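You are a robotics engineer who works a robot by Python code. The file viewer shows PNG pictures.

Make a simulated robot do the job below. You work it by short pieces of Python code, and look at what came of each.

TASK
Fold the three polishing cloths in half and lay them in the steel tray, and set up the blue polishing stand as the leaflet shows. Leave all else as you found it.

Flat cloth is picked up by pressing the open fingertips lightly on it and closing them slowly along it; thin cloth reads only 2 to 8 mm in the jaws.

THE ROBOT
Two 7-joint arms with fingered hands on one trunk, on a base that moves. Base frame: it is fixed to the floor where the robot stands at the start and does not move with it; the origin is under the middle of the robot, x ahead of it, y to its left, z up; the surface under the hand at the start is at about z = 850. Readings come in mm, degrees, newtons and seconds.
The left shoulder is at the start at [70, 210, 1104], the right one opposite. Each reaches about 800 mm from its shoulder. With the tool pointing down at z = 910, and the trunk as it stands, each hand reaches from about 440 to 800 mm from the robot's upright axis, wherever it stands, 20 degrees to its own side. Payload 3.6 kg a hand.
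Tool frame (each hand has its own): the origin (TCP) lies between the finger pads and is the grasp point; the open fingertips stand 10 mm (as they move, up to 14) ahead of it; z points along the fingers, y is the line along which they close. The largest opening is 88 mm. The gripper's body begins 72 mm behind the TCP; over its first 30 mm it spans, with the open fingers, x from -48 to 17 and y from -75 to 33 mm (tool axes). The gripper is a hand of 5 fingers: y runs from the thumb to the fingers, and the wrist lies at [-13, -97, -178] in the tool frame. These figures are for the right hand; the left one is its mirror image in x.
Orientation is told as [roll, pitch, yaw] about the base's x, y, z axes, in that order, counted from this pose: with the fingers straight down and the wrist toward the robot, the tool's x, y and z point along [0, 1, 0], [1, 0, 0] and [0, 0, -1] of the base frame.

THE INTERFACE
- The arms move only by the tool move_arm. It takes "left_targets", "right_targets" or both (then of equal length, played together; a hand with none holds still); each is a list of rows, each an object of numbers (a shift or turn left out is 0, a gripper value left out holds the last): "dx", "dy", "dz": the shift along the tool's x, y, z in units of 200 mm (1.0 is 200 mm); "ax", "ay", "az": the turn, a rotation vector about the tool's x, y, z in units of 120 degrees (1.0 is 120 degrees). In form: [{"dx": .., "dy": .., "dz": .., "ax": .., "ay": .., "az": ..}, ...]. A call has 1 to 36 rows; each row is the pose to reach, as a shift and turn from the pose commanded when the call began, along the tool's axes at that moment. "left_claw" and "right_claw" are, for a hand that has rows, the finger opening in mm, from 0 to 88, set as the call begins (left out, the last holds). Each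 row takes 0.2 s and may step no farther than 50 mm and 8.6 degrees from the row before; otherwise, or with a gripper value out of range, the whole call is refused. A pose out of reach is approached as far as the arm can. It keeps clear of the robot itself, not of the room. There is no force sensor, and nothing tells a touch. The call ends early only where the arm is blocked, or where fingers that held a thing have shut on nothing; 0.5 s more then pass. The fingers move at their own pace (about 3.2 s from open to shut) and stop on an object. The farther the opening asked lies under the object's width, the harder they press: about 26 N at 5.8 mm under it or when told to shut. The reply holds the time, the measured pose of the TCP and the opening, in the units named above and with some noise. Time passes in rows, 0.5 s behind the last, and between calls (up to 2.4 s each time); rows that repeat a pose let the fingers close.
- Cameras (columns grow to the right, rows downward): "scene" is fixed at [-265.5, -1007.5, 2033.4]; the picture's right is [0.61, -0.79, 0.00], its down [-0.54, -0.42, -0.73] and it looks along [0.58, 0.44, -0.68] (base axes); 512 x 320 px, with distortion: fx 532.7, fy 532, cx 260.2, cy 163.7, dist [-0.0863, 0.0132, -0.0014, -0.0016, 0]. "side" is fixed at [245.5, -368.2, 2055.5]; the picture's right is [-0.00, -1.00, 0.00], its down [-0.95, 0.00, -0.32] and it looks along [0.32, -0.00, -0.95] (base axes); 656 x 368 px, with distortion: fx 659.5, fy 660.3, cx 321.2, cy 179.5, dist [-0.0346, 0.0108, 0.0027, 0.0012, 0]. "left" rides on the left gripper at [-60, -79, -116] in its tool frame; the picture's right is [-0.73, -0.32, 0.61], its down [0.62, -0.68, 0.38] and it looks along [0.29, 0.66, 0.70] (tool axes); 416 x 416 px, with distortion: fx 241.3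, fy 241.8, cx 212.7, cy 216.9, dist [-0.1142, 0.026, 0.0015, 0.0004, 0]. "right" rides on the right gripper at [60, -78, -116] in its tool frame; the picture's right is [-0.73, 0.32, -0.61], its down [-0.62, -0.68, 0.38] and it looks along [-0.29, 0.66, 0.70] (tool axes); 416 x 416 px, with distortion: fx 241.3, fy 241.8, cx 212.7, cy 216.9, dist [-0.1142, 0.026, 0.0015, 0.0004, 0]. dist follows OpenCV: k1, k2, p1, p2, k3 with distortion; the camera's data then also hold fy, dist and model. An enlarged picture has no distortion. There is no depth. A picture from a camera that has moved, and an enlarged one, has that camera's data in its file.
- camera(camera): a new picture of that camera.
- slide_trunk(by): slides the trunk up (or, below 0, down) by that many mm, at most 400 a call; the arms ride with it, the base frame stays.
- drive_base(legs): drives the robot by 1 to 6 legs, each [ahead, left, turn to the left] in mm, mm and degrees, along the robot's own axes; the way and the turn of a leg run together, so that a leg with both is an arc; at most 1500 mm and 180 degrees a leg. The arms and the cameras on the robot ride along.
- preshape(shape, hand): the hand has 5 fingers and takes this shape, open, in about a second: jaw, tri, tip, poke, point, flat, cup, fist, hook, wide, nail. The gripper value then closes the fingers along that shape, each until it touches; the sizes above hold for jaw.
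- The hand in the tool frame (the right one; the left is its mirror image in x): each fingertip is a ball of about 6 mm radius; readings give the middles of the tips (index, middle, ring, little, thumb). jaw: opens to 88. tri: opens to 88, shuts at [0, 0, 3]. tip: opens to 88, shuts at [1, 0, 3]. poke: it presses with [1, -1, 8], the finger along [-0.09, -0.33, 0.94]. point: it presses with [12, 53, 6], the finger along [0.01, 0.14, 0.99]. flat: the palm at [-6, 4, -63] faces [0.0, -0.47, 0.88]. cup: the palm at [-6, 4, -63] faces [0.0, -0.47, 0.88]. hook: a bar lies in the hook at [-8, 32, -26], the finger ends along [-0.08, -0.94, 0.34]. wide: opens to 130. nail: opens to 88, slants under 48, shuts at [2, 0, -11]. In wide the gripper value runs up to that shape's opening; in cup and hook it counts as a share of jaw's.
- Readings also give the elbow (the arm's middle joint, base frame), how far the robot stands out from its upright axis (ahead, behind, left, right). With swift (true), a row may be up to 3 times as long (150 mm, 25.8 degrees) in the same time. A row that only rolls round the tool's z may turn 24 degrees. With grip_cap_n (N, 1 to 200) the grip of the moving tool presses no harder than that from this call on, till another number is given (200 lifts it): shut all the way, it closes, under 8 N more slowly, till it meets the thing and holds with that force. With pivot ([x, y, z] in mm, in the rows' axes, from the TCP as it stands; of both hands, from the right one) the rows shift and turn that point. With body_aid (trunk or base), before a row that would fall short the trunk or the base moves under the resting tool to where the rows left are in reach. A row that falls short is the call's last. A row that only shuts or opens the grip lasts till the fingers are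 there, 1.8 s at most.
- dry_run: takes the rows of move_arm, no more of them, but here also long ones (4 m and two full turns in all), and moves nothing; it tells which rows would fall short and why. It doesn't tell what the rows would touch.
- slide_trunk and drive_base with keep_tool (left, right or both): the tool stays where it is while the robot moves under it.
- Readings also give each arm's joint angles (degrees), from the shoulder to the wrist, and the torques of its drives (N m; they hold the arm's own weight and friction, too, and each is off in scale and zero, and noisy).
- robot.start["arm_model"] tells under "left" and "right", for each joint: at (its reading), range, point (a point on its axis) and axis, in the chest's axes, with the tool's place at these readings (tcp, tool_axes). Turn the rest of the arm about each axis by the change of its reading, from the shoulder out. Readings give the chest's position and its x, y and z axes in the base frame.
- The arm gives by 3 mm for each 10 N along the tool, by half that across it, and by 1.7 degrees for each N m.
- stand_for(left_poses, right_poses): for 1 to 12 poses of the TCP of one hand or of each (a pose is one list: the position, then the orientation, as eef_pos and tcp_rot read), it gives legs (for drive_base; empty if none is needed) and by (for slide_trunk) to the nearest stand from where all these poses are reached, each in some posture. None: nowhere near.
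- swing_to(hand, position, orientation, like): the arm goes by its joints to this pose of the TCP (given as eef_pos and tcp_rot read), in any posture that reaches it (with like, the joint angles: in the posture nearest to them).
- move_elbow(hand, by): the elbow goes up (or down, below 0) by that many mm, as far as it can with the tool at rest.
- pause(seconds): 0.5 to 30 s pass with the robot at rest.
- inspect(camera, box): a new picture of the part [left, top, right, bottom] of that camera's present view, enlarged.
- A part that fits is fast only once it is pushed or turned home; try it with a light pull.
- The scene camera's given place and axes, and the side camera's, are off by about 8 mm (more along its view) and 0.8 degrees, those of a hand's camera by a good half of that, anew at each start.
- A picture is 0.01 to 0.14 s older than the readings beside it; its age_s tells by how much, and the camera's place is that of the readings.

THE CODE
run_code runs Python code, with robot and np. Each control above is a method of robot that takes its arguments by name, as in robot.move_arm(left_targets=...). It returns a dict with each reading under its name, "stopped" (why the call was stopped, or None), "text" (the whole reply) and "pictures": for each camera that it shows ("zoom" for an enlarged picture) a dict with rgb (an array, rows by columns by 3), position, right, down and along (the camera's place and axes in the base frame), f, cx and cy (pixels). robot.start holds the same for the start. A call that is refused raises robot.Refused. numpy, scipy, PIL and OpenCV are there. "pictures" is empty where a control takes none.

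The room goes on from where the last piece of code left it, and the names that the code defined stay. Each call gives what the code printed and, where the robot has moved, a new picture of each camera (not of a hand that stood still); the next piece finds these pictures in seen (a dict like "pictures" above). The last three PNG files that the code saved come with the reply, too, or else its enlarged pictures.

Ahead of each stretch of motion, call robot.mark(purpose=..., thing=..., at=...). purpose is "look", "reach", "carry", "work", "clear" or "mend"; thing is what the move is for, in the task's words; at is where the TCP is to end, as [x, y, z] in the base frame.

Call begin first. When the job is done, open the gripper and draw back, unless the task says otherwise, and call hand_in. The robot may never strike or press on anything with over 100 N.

Request:
begin()

```text
The code runs in /workdir/runs/start0.
time_s: 0.0
left_eef_pos: [561.9, -94.5, 1163.3]
left_tcp_rot: [0.0, -0.1, 0.0]
left_opening: 87.6
left_shape: jaw
left_fingertips: [[-5.1, 48.6, 1.9], [9.0, 49.8, 2.7], [22.7, 50.3, -0.3], [35.7, 48.4, -15.9], [-0.2, -50.8, 0.9]]
left_joint angles: [139.5, -7.3, -121.9, 62.0, -61.5, 67.8, -119.8]
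left_joint torques: [9.13, 3.56, 4.1, -3.13, -0.53, -0.23, 0.06]
left_elbow: [277.0, 147.0, 1323.0]
right_eef_pos: [352.3, -446.8, 1024.5]
right_tcp_rot: [0.0, 0.0, 0.0]
right_opening: 87.6
right_shape: jaw
right_fingertips: [[4.4, 49.1, 1.9], [-8.7, 50.6, 3.3], [-22.8, 50.4, -0.1], [-35.4, 48.4, -16.2], [0.6, -49.9, 0.8]]
right_joint angles: [-63.8, 69.6, 91.8, 126.1, 88.0, -81.0, 15.9]
right_joint torques: [2.19, 5.25, 5.13, 0.06, -0.13, 0.48, 0.03]
right_elbow: [-2.0, -508.0, 1070.0]
trunk travel left (down, up): [-640.0, 300.0]
robot x, y, heading: [2.5, 3.8, -0.1]
stands out: [620.0, 270.0, 270.0, 570.0]
chest position: [2.0, -2.3, 1104.1]
chest axes: [[1.0, 0.0, -0.0018], [0.0, 1.0, 0.0021], [0.0018, -0.0021, 1.0]]
at 0 s; pictures: scene, right, left, side
```

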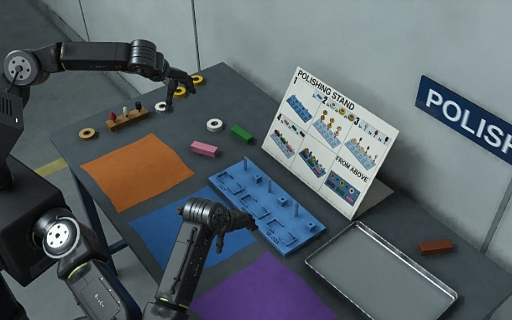

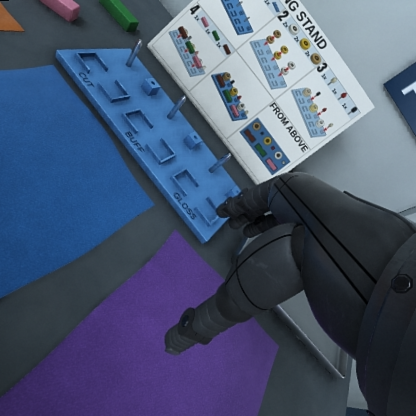

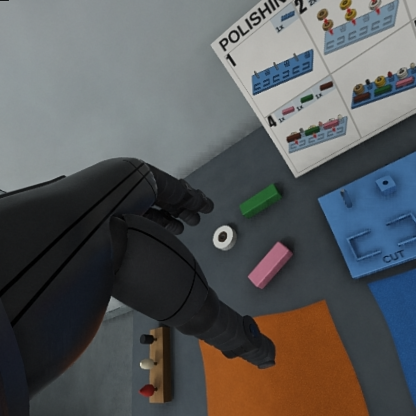

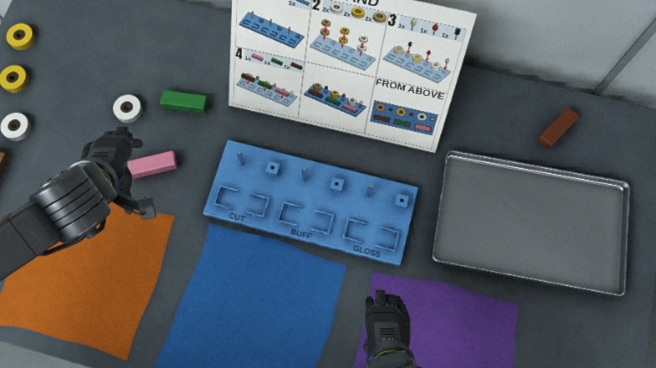

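```python
from PIL import Image
import json
print(robot.start.keys())
for k,p in robot.start['pictures'].items():
    print(k,{a:(b if a!='rgb' else b.shape) for a,b in p.items()})
print(robot.start['arm_model'])
def zoom(cam,box,name=None):
    r=robot.inspect(camera=cam,box=box)
    p=r['pictures']['zoom']
    if name: Image.fromarray(p['rgb']).save(name)
    return p
p=zoom('side',[225,0,480,155],'a.png'); print({a:(b if a!='rgb' else b.shape) for a,b in p.items()})
p=zoom('scene',[255,60,405,220],'b.png')
p=zoom('right',[140,0,380,200],'c.png')
```

```text
dict_keys(['stopped', 'text', 'time_s', 'left_eef_pos', 'left_tcp_rot', 'left_opening', 'left_shape', 'left_fingertips', 'left_joint angles', 'left_joint torques', 'left_elbow', 'right_eef_pos', 'right_tcp_rot', 'right_opening', 'right_shape', 'right_fingertips', 'right_joint angles', 'right_joint torques', 'right_elbow', 'trunk travel left (down, up)', 'robot x, y, heading', 'stands out', 'chest position', 'chest axes', 'pictures', 'arm_model'])
scene {'position': array([ -265.5, -1007.5,  2033.4]), 'right': array([ 0.6077, -0.7942,  0.    ]), 'down': array([-0.5427, -0.4152, -0.7301]), 'along': array([ 0.5798,  0.4437, -0.6833]), 'f': 532.7, 'cx': 260.2, 'cy': 163.7, 'fy': 532.0, 'dist': array([-0.0863,  0.0132, -0.0014, -0.0016,  0.    ]), 'model': 'radial', 'age_s': 0.087, 'rgb': (320, 512, 3)}
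right {'position': array([ 273.3, -387. , 1140.9]), 'right': array([ 0.3246, -0.7269,  0.6051]), 'down': array([-0.6812, -0.6235, -0.3837]), 'along': array([ 0.6562, -0.2876, -0.6976]), 'f': 241.3, 'cx': 212.7, 'cy': 216.9, 'fy': 241.8, 'dist': array([-0.1142,  0.026 ,  0.0015,  0.0004,  0.    ]), 'model': 'radial', 'age_s': 0.053, 'rgb': (416, 416, 3)}
left {'position': array([ 483.2, -154. , 1280.6]), 'right': array([-0.3223, -0.7248, -0.6089]), 'down': array([-0.681 ,  0.6244, -0.3827]), 'along': array([ 0.6576,  0.2914, -0.6948]), 'f': 241.3, 'cx': 212.7, 'cy': 216.9, 'fy': 241.8, 'dist': array([-0.1142,  0.026 ,  0.0015,  0.0004,  0.    ]), 'model': 'radial', 'age_s': 0.03, 'rgb': (416, 416, 3)}
side {'position': array([ 245.5, -368.2, 2055.5]), 'right': array([-0.001, -1.   ,  0.   ]), 'down': array([-9.489e-01,  9.000e-04, -3.156e-01]), 'along': array([ 3.156e-01, -3.000e-04, -9.489e-01]), 'f': 659.5, 'cx': 321.2, 'cy': 179.5, 'fy': 660.3, 'dist': array([-0.0346,  0.0108,  0.0027,  0.0012,  0.    ]), 'model': 'radial', 'age_s': 0.106, 'rgb': (368, 656, 3)}
{'left': {'at': [139.55, -7.34, -121.9, 62.05, -61.55, 67.77, -119.82], 'range': [[-66.0, 170.0], [-23.0, 147.0], [-147.0, 147.0], [2.0, 144.0], [-164.0, 164.0], [-81.0, 81.0], [-172.0, 172.0]], 'point': [[68.0, 144.6, 0.0], [68.0, 212.6, -0.2], [127.1, 200.9, 69.4], [274.6, 149.3, 219.5], [342.0, 82.7, 242.9], [459.8, -76.5, 239.1], [493.1, -76.6, 195.3]], 'axis': [[0.0, -1.0, 0.0021], [-0.7621, 0.0013, 0.6474], [-0.6421, 0.1261, -0.7562], [0.6907, 0.5231, -0.4993], [-0.5948, 0.8037, 0.0192], [0.6907, 0.4987, 0.5237], [-0.6058, 0.0034, 0.7956]], 'slides': [False, False, False, False, False, False, False], 'tcp': [557.6, -89.8, 61.8], 'tool_axes': [[0.0008, 1.0, -0.0037], [1.0, -0.0008, 0.005], [0.005, -0.0037,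 -1.0]]}, 'right': {'at': [-63.84, 69.61, 91.77, 126.11, 88.01, -80.96, 15.89], 'range': [[-66.0, 170.0], [-23.0, 147.0], [-147.0, 147.0], [2.0, 144.0], [-164.0, 164.0], [-81.0, 81.0], [-172.0, 172.0]], 'point': [[68.0, -140.1, 0.6], [68.0, -208.0, 0.7], [39.2, -294.3, -13.3], [-3.8, -505.8, -33.1], [82.4, -508.4, 12.6], [251.1, -454.6, 101.2], [284.3, -454.7, 57.4]], 'axis': [[0.0, -1.0, 0.0021], [-0.4425, 0.0018, 0.8968], [-0.3124, -0.9377, -0.1522], [-0.4682, 0.0126, 0.8835], [0.8519, 0.272, 0.4475], [0.2183, -0.9612, 0.1687], [0.604, -0.0026, -0.7969]], 'slides': [False, False, False, False, False, False, False], 'tcp': [348.5, -442.6, -76.4], 'tool_axes': [[-0.0002, 1.0, -0.0034], [1.0, 0.0002, 0.0028], [0.0028, -0.0034, -1.0]]}}
{'position': array([ 245.5, -368.2, 2055.5]), 'right': array([-0.001, -1.   ,  0.   ]), 'down': array([-9.489e-01,  9.000e-04, -3.156e-01]), 'along': array([ 3.156e-01, -3.000e-04, -9.489e-01]), 'f': 1576.9, 'cx': 252.9, 'cy': 431.4, 'age_s': 0.106, 'rgb': (373, 656, 3)}
at 0 s; pictures: a.png, b.png, c.png
```

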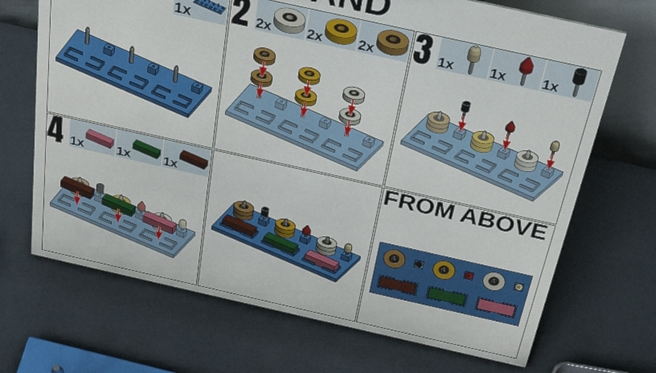

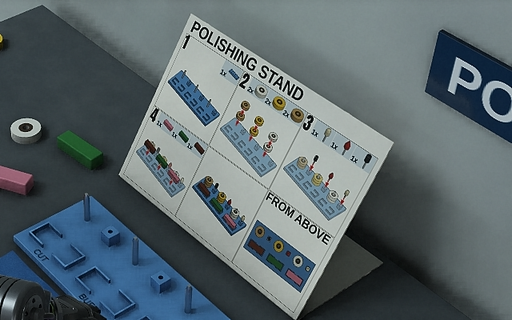

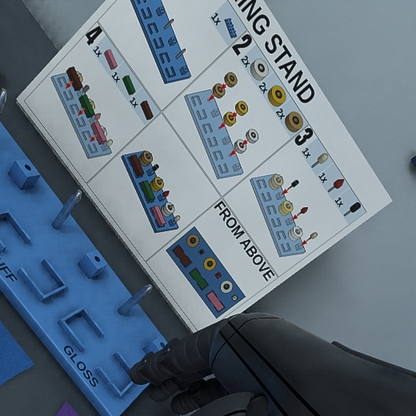

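```python
p=zoom('side',[300,0,400,80],'a.png')
p=zoom('side',[375,5,480,95],'b.png')
p=zoom('side',[295,72,450,140],'c.png')
```

```text
at 0 s; pictures: a.png, b.png, c.png
```

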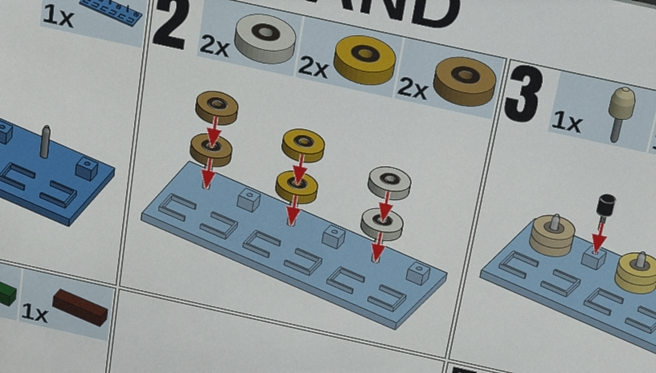

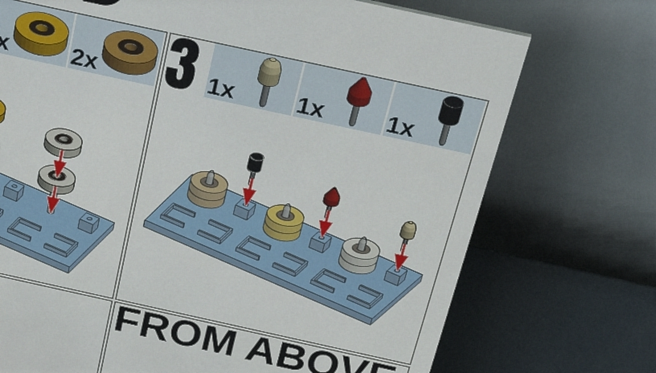

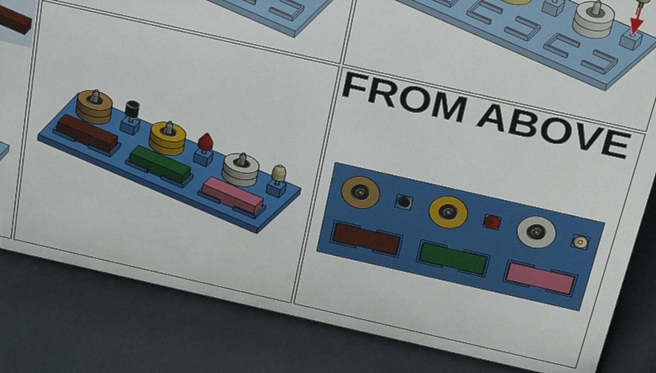

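```python
p=zoom('scene',[65,60,265,185],'a.png')
p=zoom('side',[190,125,430,275],'b.png')
p=zoom('side',[0,10,220,200],'c.png')
```

```text
at 0 s; pictures: a.png, b.png, c.png
```

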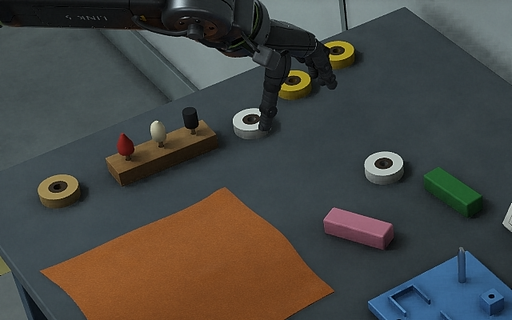

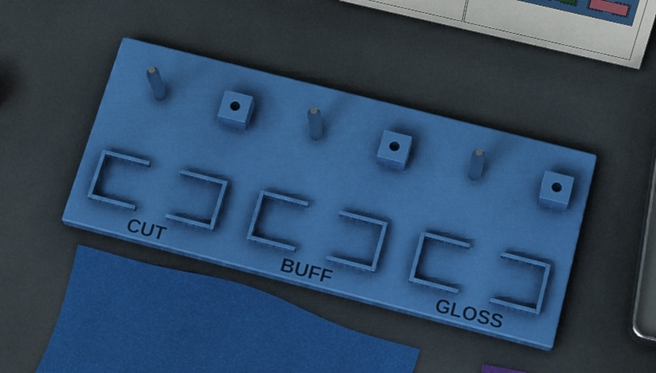

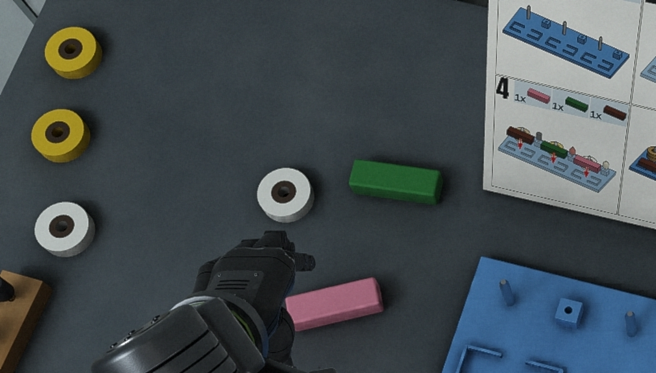

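```python
p=zoom('scene',[280,170,512,320],'a.png')
p=zoom('scene',[100,160,340,320],'b.png')
p=zoom('side',[420,60,656,320],'c.png')
```

```text
at 0 s; pictures: a.png, b.png, c.png
```

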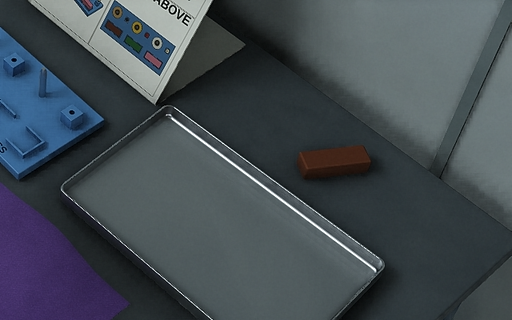

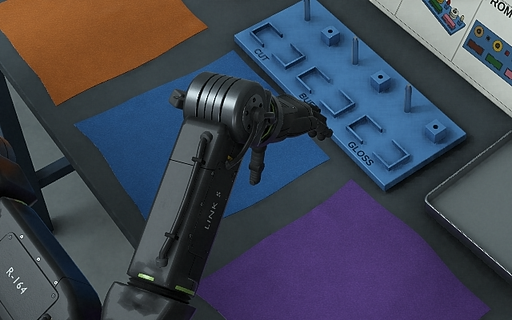

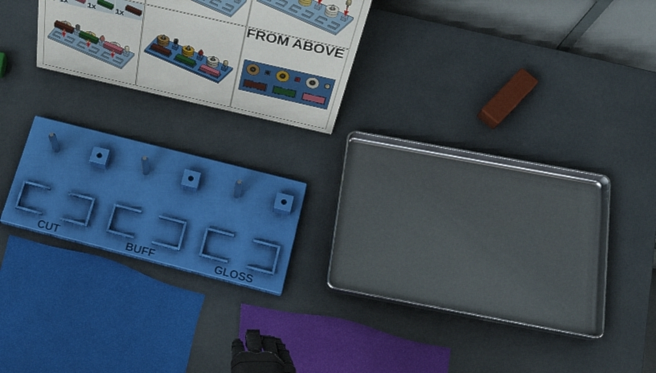

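```python
p=zoom('scene',[150,55,250,115],'a.png')
p=zoom('left',[100,160,320,416],'b.png')
p=zoom('scene',[65,90,165,150],'c.png')
```

```text
at 0 s; pictures: a.png, b.png, c.png
```

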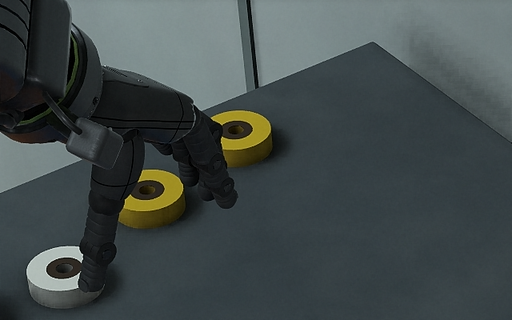

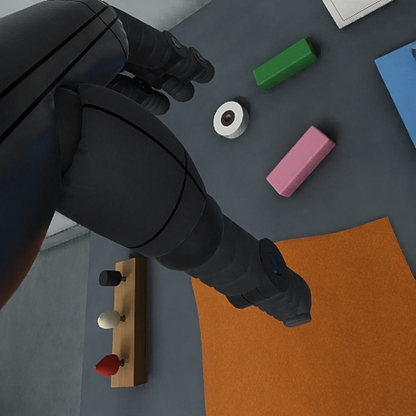

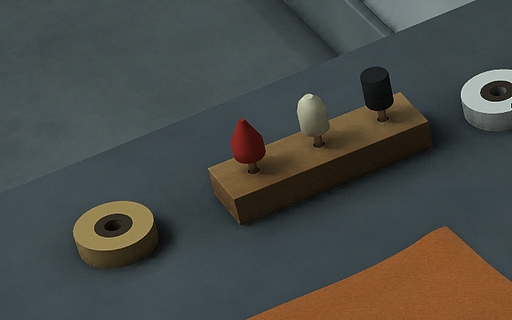

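```python
import cv2
from scipy.spatial.transform import Rotation as Rot
def campar(p):
    R=np.array([p['right'],p['down'],p['along']],float)
    K=np.array([[p['f'],0,p['cx']],[0,p.get('fy',p['f']),p['cy']],[0,0,1.]])
    d=np.array(p.get('dist',np.zeros(5)),float)
    return R,np.array(p['position'],float),K,d
def proj(p,P):
    R,c,K,d=campar(p)
    P=np.asarray(P,float); sh=P.shape
    q=(P.reshape(-1,3)-c)@R.T
    x=q[:,0]/q[:,2]; y=q[:,1]/q[:,2]
    r2=x*x+y*y
    k=1+d[0]*r2+d[1]*r2**2+d[4]*r2**3
    xd=x*k+2*d[2]*x*y+d[3]*(r2+2*x*x); yd=y*k+d[2]*(r2+2*y*y)+2*d[3]*x*y
    uv=np.stack([K[0,0]*xd+K[0,2],K[1,1]*yd+K[1,2]],1)
    uv[q[:,2]<=0]=-1e4
    return uv.reshape(sh[:-1]+(2,))
def ray(p,uv):
    R,c,K,d=campar(p)
    n=cv2.undistortPointsIter(np.array([[uv]],float),K,d,None,None,(cv2.TERM_CRITERIA_COUNT|cv2.TERM_CRITERIA_EPS,50,1e-9))[0,0]
    v=R.T@np.array([n[0],n[1],1.]); return c,v/np.linalg.norm(v)
def hit(p,uv,z):
    c,v=ray(p,uv); return c+v*(z-c[2])/v[2]
def tri(*obs):
    A=np.zeros((3,3));b=np.zeros(3);rs=[]
    for p,uv in obs:
        c,v=ray(p,uv);M=np.eye(3)-np.outer(v,v);A+=M;b+=M@c;rs.append((c,M))
    X=np.linalg.solve(A,b)
    return X,[round(float(np.linalg.norm(M@(X-c))),1) for c,M in rs]
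from PIL import ImageDraw
def ortho(p,x0,x1,y0,y1,z,s=1.0,grid=100):
    xs=np.arange(x1,x0,-1/s); ys=np.arange(y1,y0,-1/s)
    X,Y=np.meshgrid(xs,ys,indexing='ij')
    uv=proj(p,np.stack([X,Y,np.full_like(X,z)],-1)).astype(np.float32)
    im=cv2.remap(p['rgb'],uv[...,0],uv[...,1],cv2.INTER_CUBIC)
    im=Image.fromarray(im); dr=ImageDraw.Draw(im)
    if grid:
        for x in np.arange(np.ceil(x0/grid)*grid,x1,grid):
            dr.text((0,(x1-x)*s),str(int(x)),fill=(255,255,0))
            for y in np.arange(np.ceil(y0/grid)*grid,y1,grid):
                u,v=(y1-y)*s,(x1-x)*s
                dr.line([u-3,v,u+3,v],fill=(255,255,255));dr.line([u,v-3,u,v+3],fill=(255,255,255))
        for y in np.arange(np.ceil(y0/grid)*grid,y1,grid):
            dr.text(((y1-y)*s,0),str(int(y)),fill=(255,255,0))
    return im
S0=robot.start['pictures']
ortho(S0['scene'],100,1200,-1200,600,850,0.6).save('a.png')
ortho(S0['side'],100,1200,-1200,600,850,0.6).save('b.png')
np.set_printoptions(precision=1,suppress=True)
```

```text
at 0 s; pictures: a.png, b.png
```

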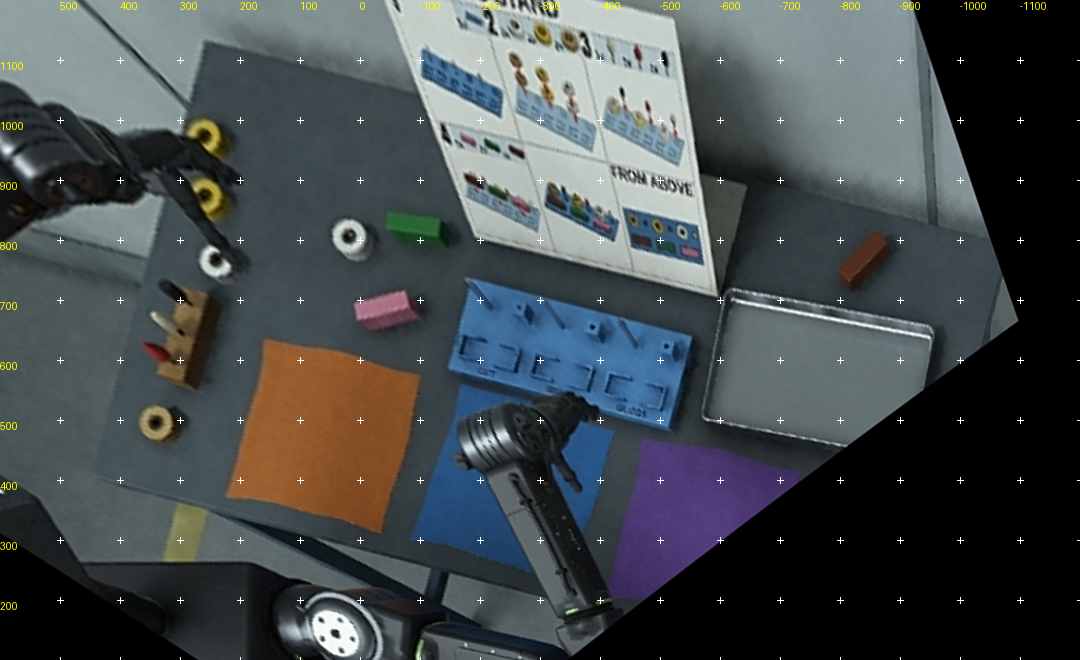

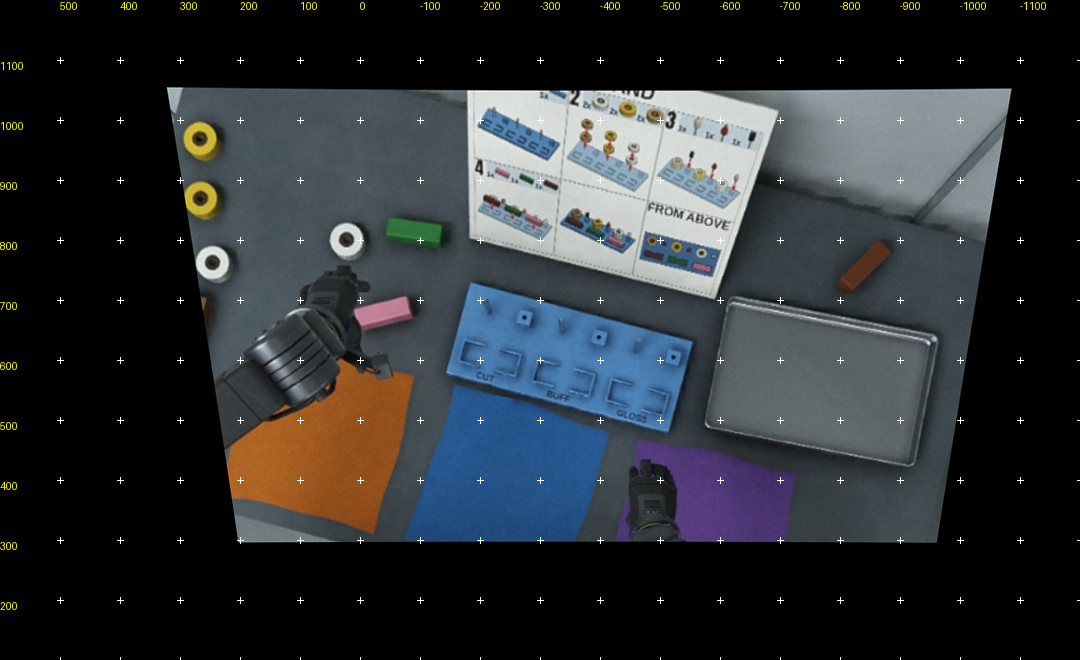

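```python
ortho(S0['right'],0,1200,-1300,600,850,0.55).save('a.png')
ortho(S0['left'],0,1200,-1300,600,850,0.55).save('b.png')
p=zoom('right',[216,216,416,416],'c.png')
```

```text
at 0 s; pictures: a.png, b.png, c.png
```

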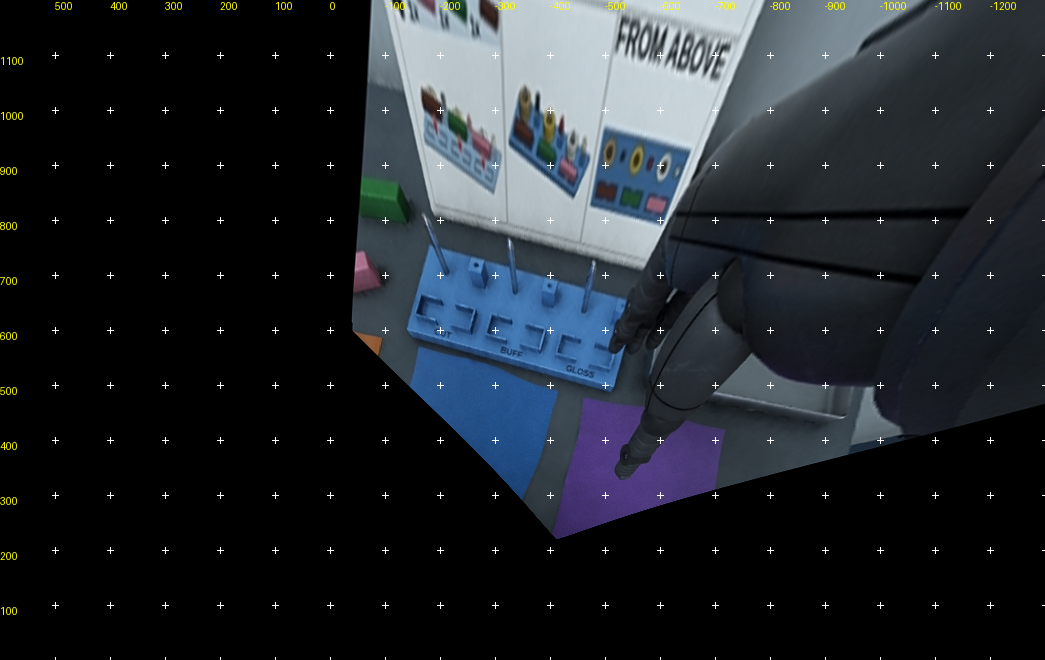

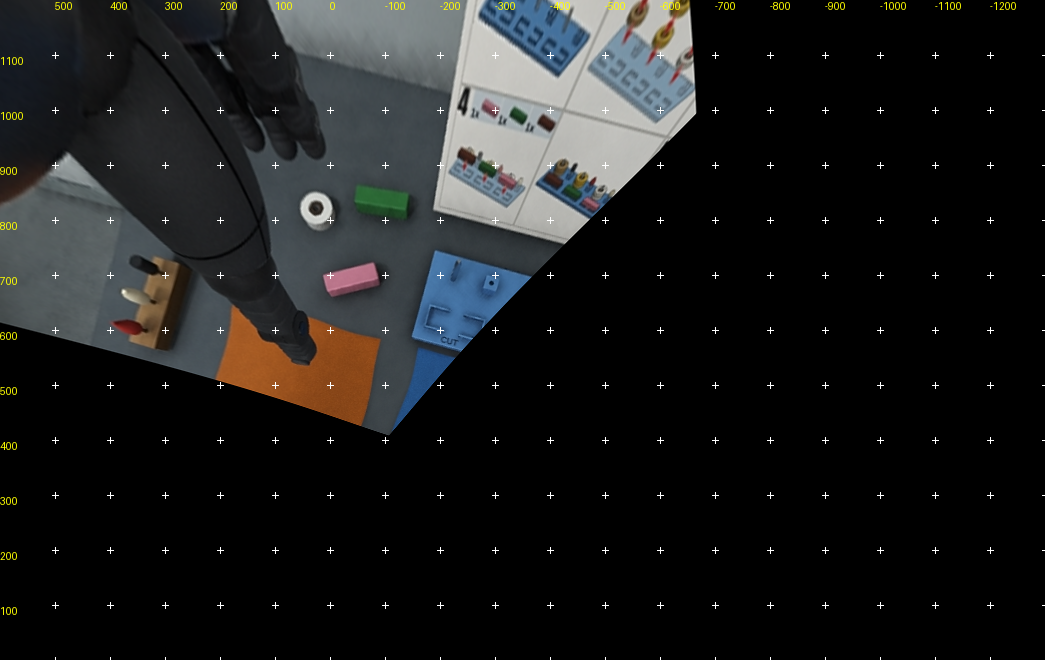

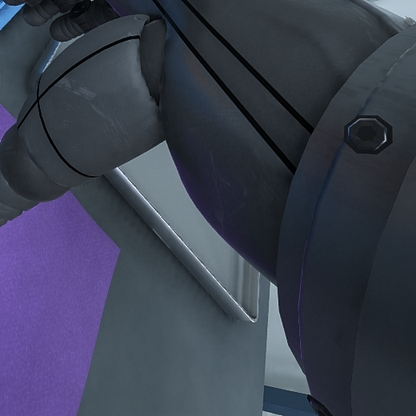

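```python
import time
def cur(cam):
    return robot.camera(camera=cam)['pictures'][cam]
def zoomat(cam,P,w,base=None):
    b=base or cur(cam)
    H,W=b['rgb'].shape[:2]
    u,v=proj(b,P); h=w*H/W
    l=np.clip(u-w/2,0,W-w); t=np.clip(v-h/2,0,H-h)
    return zoom(cam,[float(l),float(t),float(l+w),float(t+h)])
def save(p,name,s=1,pts=None,ticks=True):
    im=Image.fromarray(p['rgb']); im=im.resize((int(im.width*s),int(im.height*s)),Image.BICUBIC)
    dr=ImageDraw.Draw(im)
    if pts is not None:
        for P in pts:
            u,v=(proj(p,P)+0.5)*s-0.5
            dr.line([u-4,v,u+4,v],fill=(255,0,0));dr.line([u,v-4,u,v+4],fill=(255,0,0))
    if name: im.save(name)
    return im
Z={}
Z['side1']=zoom('side',[195,130,425,270]); save(Z['side1'],'a.png',2)
Z['scene1']=zoom('scene',[200,150,335,262]); save(Z['scene1'],'b.png',2)
Z['right1']=zoom('right',[45,35,260,250]); save(Z['right1'],'c.png',2)
```

```text
at 0 s; pictures: a.png, b.png, c.png
```

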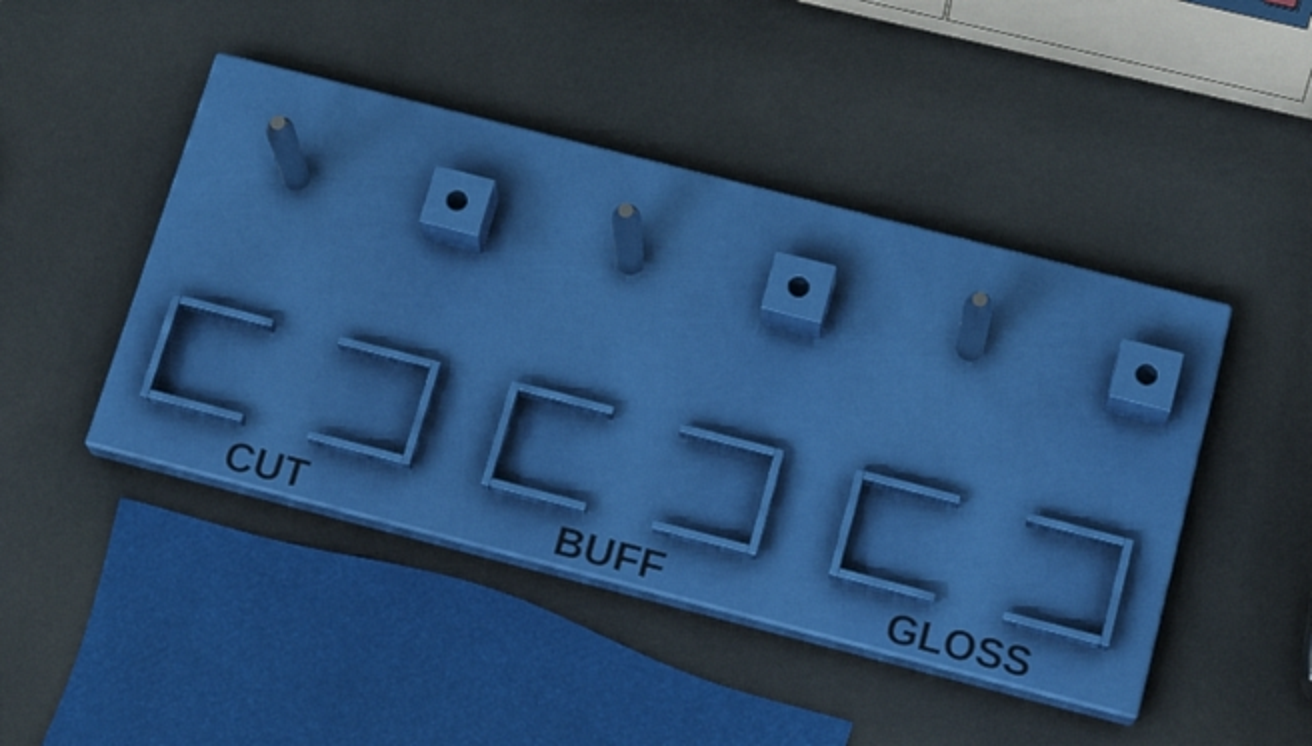

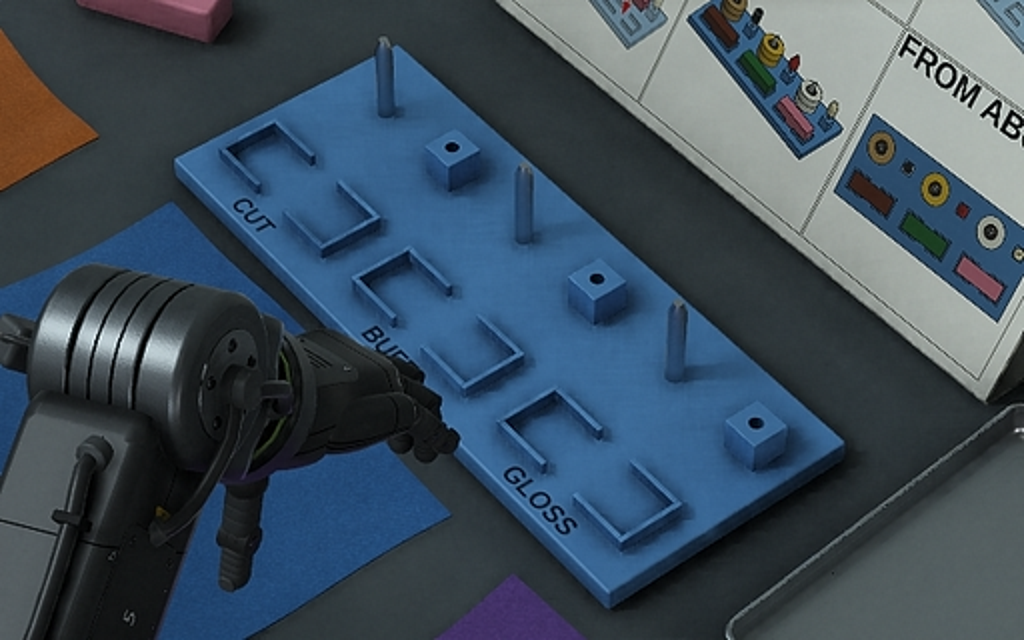

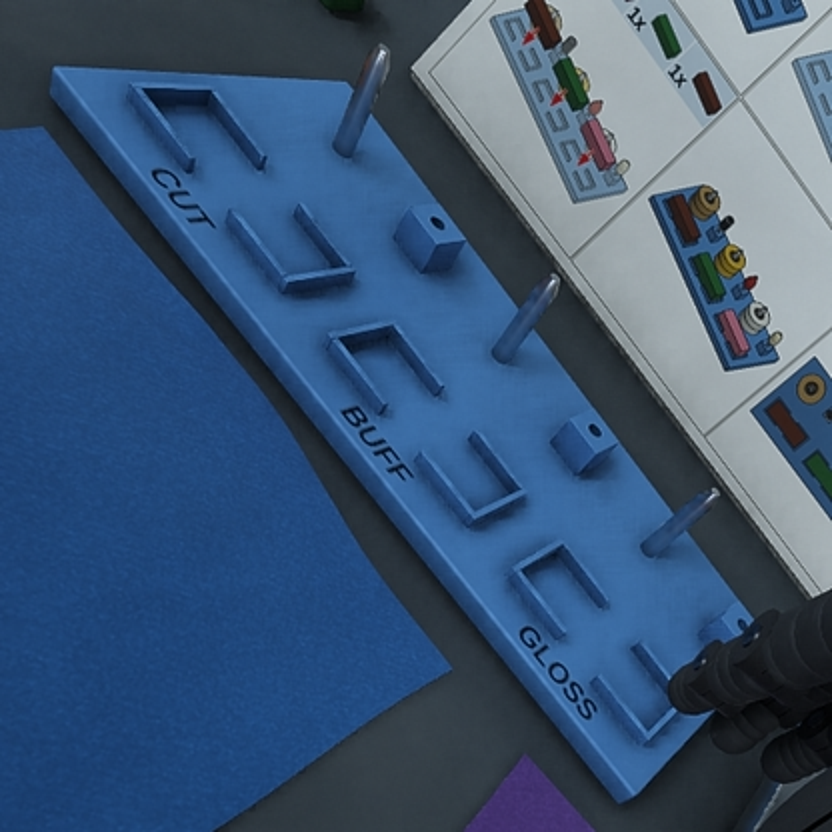

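```python
Z['left1']=zoom('left',[196,150,416,370]); save(Z['left1'],'a.png',2)
Z['side2']=zoom('side',[0,15,230,230]); save(Z['side2'],'b.png',2)
Z['scene2']=zoom('scene',[70,70,270,215]); save(Z['scene2'],'c.png',2.5)
```

```text
at 0 s; pictures: a.png, b.png, c.png
```

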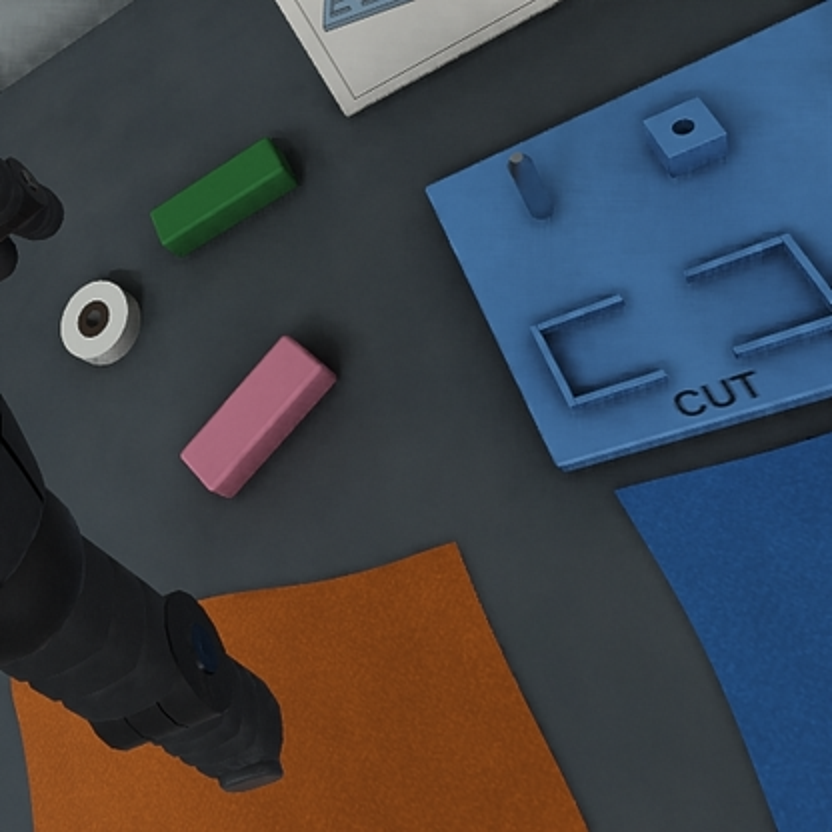

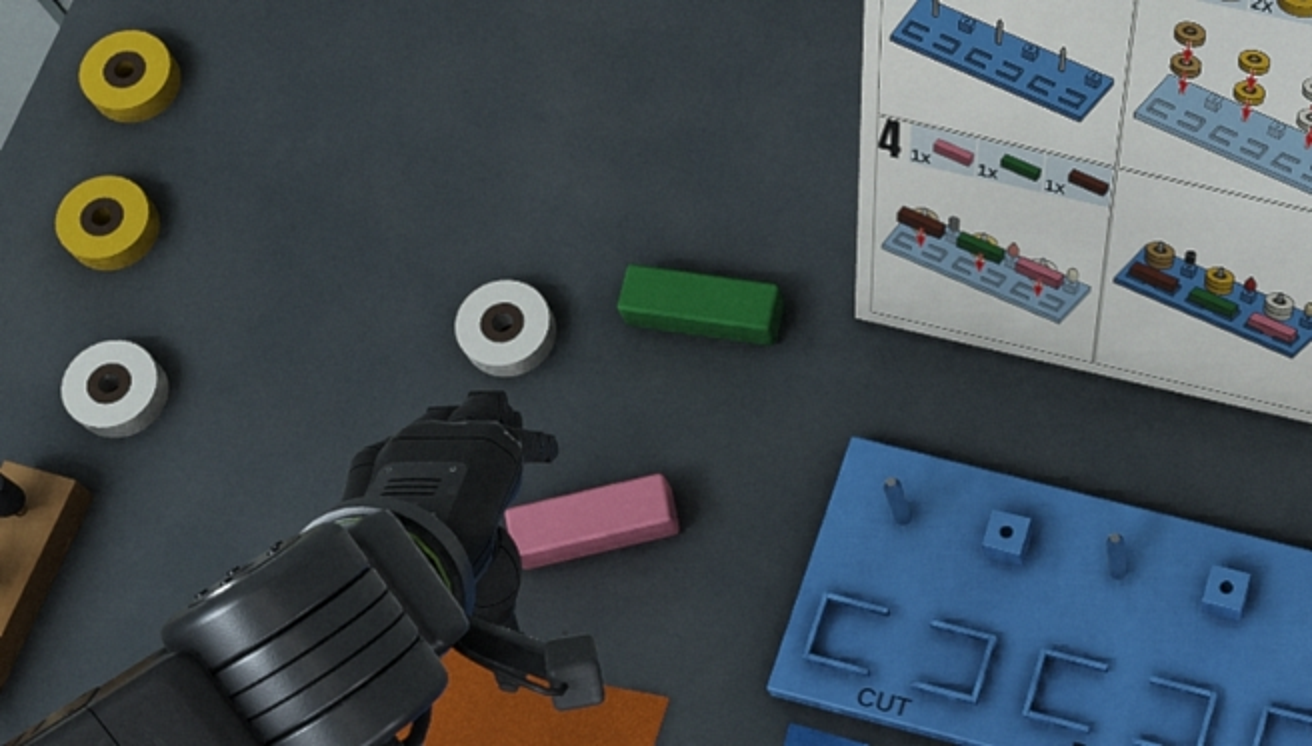

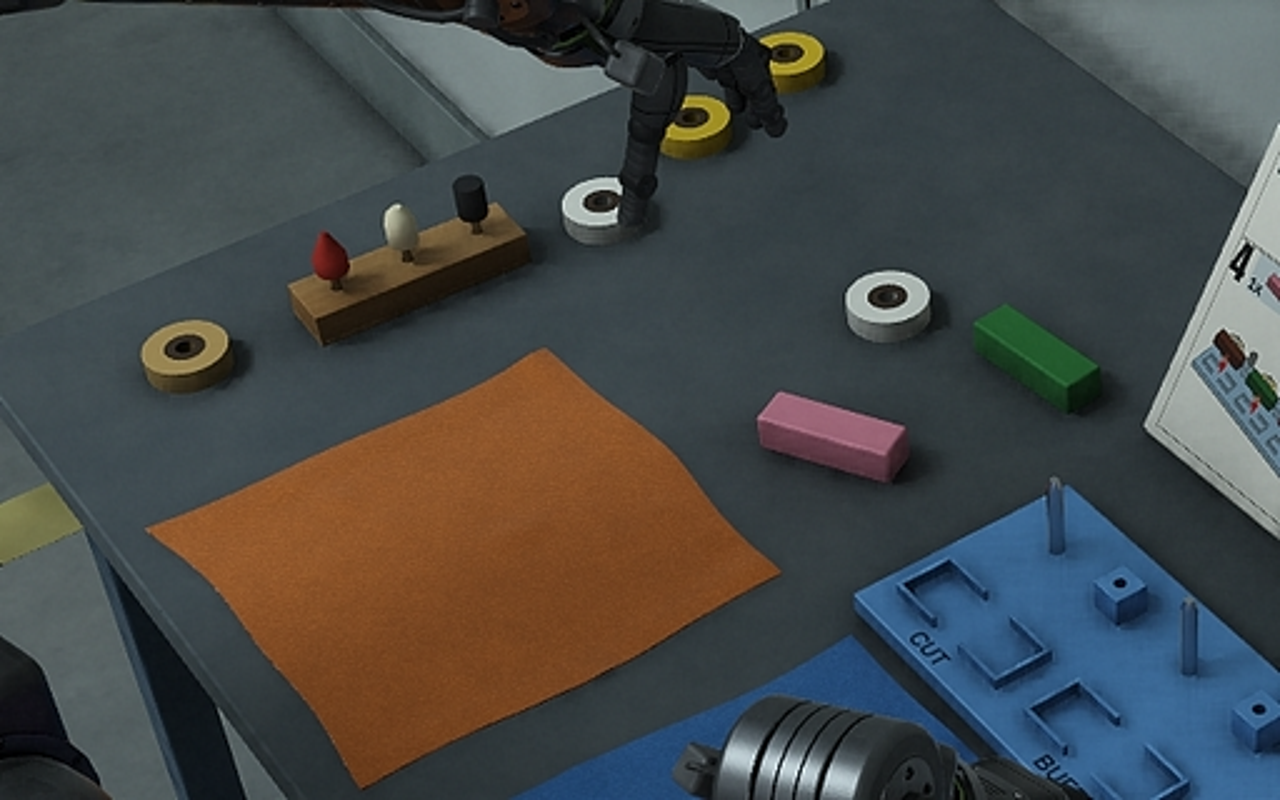

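```python
from scipy.optimize import least_squares
OBS=[]
def meta(p): return {k:v for k,v in p.items() if k!='rgb'}
def add(cam,p,s,d,sig=1.0):
    for n,uv in d.items():
        OBS.append((cam,meta(p),(np.array(uv,float)+0.5)/s-0.5,n,sig))
add('side',Z['side1'],2,dict(h1=(456.5,200.5),h2=(798,287),h3=(1146,374),p1=(279,122),p2=(626,210),p3=(980,299),
    sFL=(218,54),sFR=(1231,306),sNL=(86,442),sNR=(1136,718),bFL=(121,499),bFR=(852,722)))
add('scene',Z['scene1'],2,dict(h1=(452,147.5),h2=(597,279),h3=(755.5,423),p1=(384,39),p2=(524,166),p3=(678,302),
    sFL=(398,45),sFR=(845,443),sNL=(175,160),sNR=(611,594),bFL=(173,202),bFR=(451,516),uFL=(514,574),oFR=(98,135)))
add('right',Z['right1'],2,dict(h1=(437,223),h2=(595,430),p1=(383,47),p2=(555,277),p3=(716,491),sNL=(54,67),bFL=(44,127),bFR=(452,671),uFL=(526,754),sFL=(347,82)))
add('left',Z['left1'],2,dict(h1=(683,126.5),p1=(516,159),sFL=(426,189),sNL=(561,467),bFL=(615,491),oFR=(456,543),w1=(93,317),lf=(348,116)))
add('side',Z['side2'],2,dict(y2=(124,69),y1=(101,215.5),w2=(108.5,383),w1=(502,322),oFR=(669,698),lf=(856,319)))
add('scene',Z['scene2'],2.5,dict(y2=(786,53),y1=(690,117),w2=(602,202),w1=(887,296),oFR=(780,572),lf=(1144,428),t1=(185,346),oFL=(545,348),oNL=(146,529),oNR=(363,789)))
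CAMS=['scene','side','left','right']
CORR={c:np.zeros(6) for c in CAMS}
def fix(p,cam,corr=None):
    c=CORR[cam] if corr is None else corr
    R=np.array([p['right'],p['down'],p['along']],float)
    U,_,Vt=np.linalg.svd(R);R=U@Vt
    q=dict(p); q['position']=np.array(p['position'],float)+R.T@c[:3]
    R2=Rot.from_rotvec(np.radians(c[3:])).as_matrix()@R
    q['right'],q['down'],q['along']=R2
    return q
ZG={'cloth':['bFL','bFR','uFL','oFR','oFL','oNL','oNR'],'hole':['h1','h2','h3'],'peg':['p1','p2','p3'],'plate':['sFL','sFR','sNL','sNR'],'wheel':['y1','y2','w1','w2','t1']}
PT={}
def bundle(zprior={},verbose=True):
    names=sorted({o[3] for o in OBS})
    for n in names:
        if n not in PT:
            ob=[(fix(o[1],o[0]),o[2]) for o in OBS if o[3]==n]
            PT[n]=tri(*ob)[0] if len(ob)>1 else hit(*ob[0],855)
    x0=np.concatenate([CORR[c] for c in CAMS]+[PT[n] for n in names])
    def res(x):
        cr={c:x[6*i:6*i+6] for i,c in enumerate(CAMS)}
        P={n:x[24+3*i:27+3*i] for i,n in enumerate(names)}
        r=[(proj(fix(o[1],o[0],cr[o[0]]),P[o[3]])-o[2])/o[4] for o in OBS]
        for c in CAMS:
            sp,sr=((5,0.5) if c in('scene','side') else (2.8,0.3))
            r.append(cr[c]/np.array([sp,sp,sp*1.5,sr,sr,sr]))
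        for g,l in ZG.items():
            z=np.array([P[n][2] for n in l if n in P]); r.append((z-z.mean())/0.3)
            if g in zprior: r.append(np.array([(z.mean()-zprior[g][0])/zprior[g][1]]))
        return np.concatenate(r)
    s=least_squares(res,x0,loss='soft_l1',f_scale=2)
    for i,c in enumerate(CAMS): CORR[c]=s.x[6*i:6*i+6]
    for i,n in enumerate(names): PT[n]=s.x[24+3*i:27+3*i]
    r=res(s.x)[:2*len(OBS)].reshape(-1,2)
    if verbose:
        for c in CAMS: print(c,np.round(CORR[c],2).tolist())
        print('rms',np.sqrt((r**2).mean()),[(o[0],o[3],e.round(1).tolist()) for o,e in zip(OBS,r) if np.linalg.norm(e)>2.5])
        print({n:PT[n].round(1).tolist() for n in names})
bundle()
```

```text
scene [0.5, 0.06, 0.53, -0.35, 0.08, -0.32]
side [-1.21, -0.43, 0.4, -0.42, -0.08, -0.18]
left [0.63, 0.34, 6.78, 0.08, -0.07, -0.05]
right [1.46, 0.54, -6.33, -0.08, -0.05, 0.17]
rms 0.29350712485760877 []
{'bFL': [570.1, -158.2, 851.2], 'bFR': [488.1, -415.6, 851.1], 'h1': [669.1, -277.4, 885.4], 'h2': [636.2, -397.7, 885.4], 'h3': [603.7, -518.3, 885.5], 'lf': [812.5, -185.1, 854.7], 'oFL': [647.3, 171.5, 851.1], 'oFR': [584.5, -90.3, 851.2], 'oNL': [383.4, 239.2, 851.1], 'oNR': [320.6, -23.5, 851.1], 'p1': [685.5, -217.6, 920.4], 'p2': [652.5, -338.1, 920.4], 'p3': [620.1, -458.4, 920.4], 'sFL': [734.0, -187.5, 864.8], 'sFR': [635.2, -552.5, 864.8], 'sNL': [586.1, -147.6, 864.8], 'sNR': [487.0, -512.5, 864.8], 't1': [499.5, 340.3, 866.6], 'uFL': [477.6, -462.2, 851.1], 'w1': [806.1, 17.4, 866.6], 'w2': [768.1, 238.2, 866.6], 'y1': [875.0, 258.6, 866.6], 'y2': [973.5, 259.2, 866.6]}
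at 0 s; pictures: none, as the robot has not moved
```

```python
p=zoom('scene',[0,90,200,320]); save(p,'a.png',2.5); Z['scene3']=p
Z['side3']=zoom('side',[340,95,656,368]); save(Z['side3'],'b.png',2)
Z['scene4']=zoom('scene',[290,200,482,320]); save(Z['scene4'],'c.png',2.5)
```

```text
at 0 s; pictures: a.png, b.png, c.png
```

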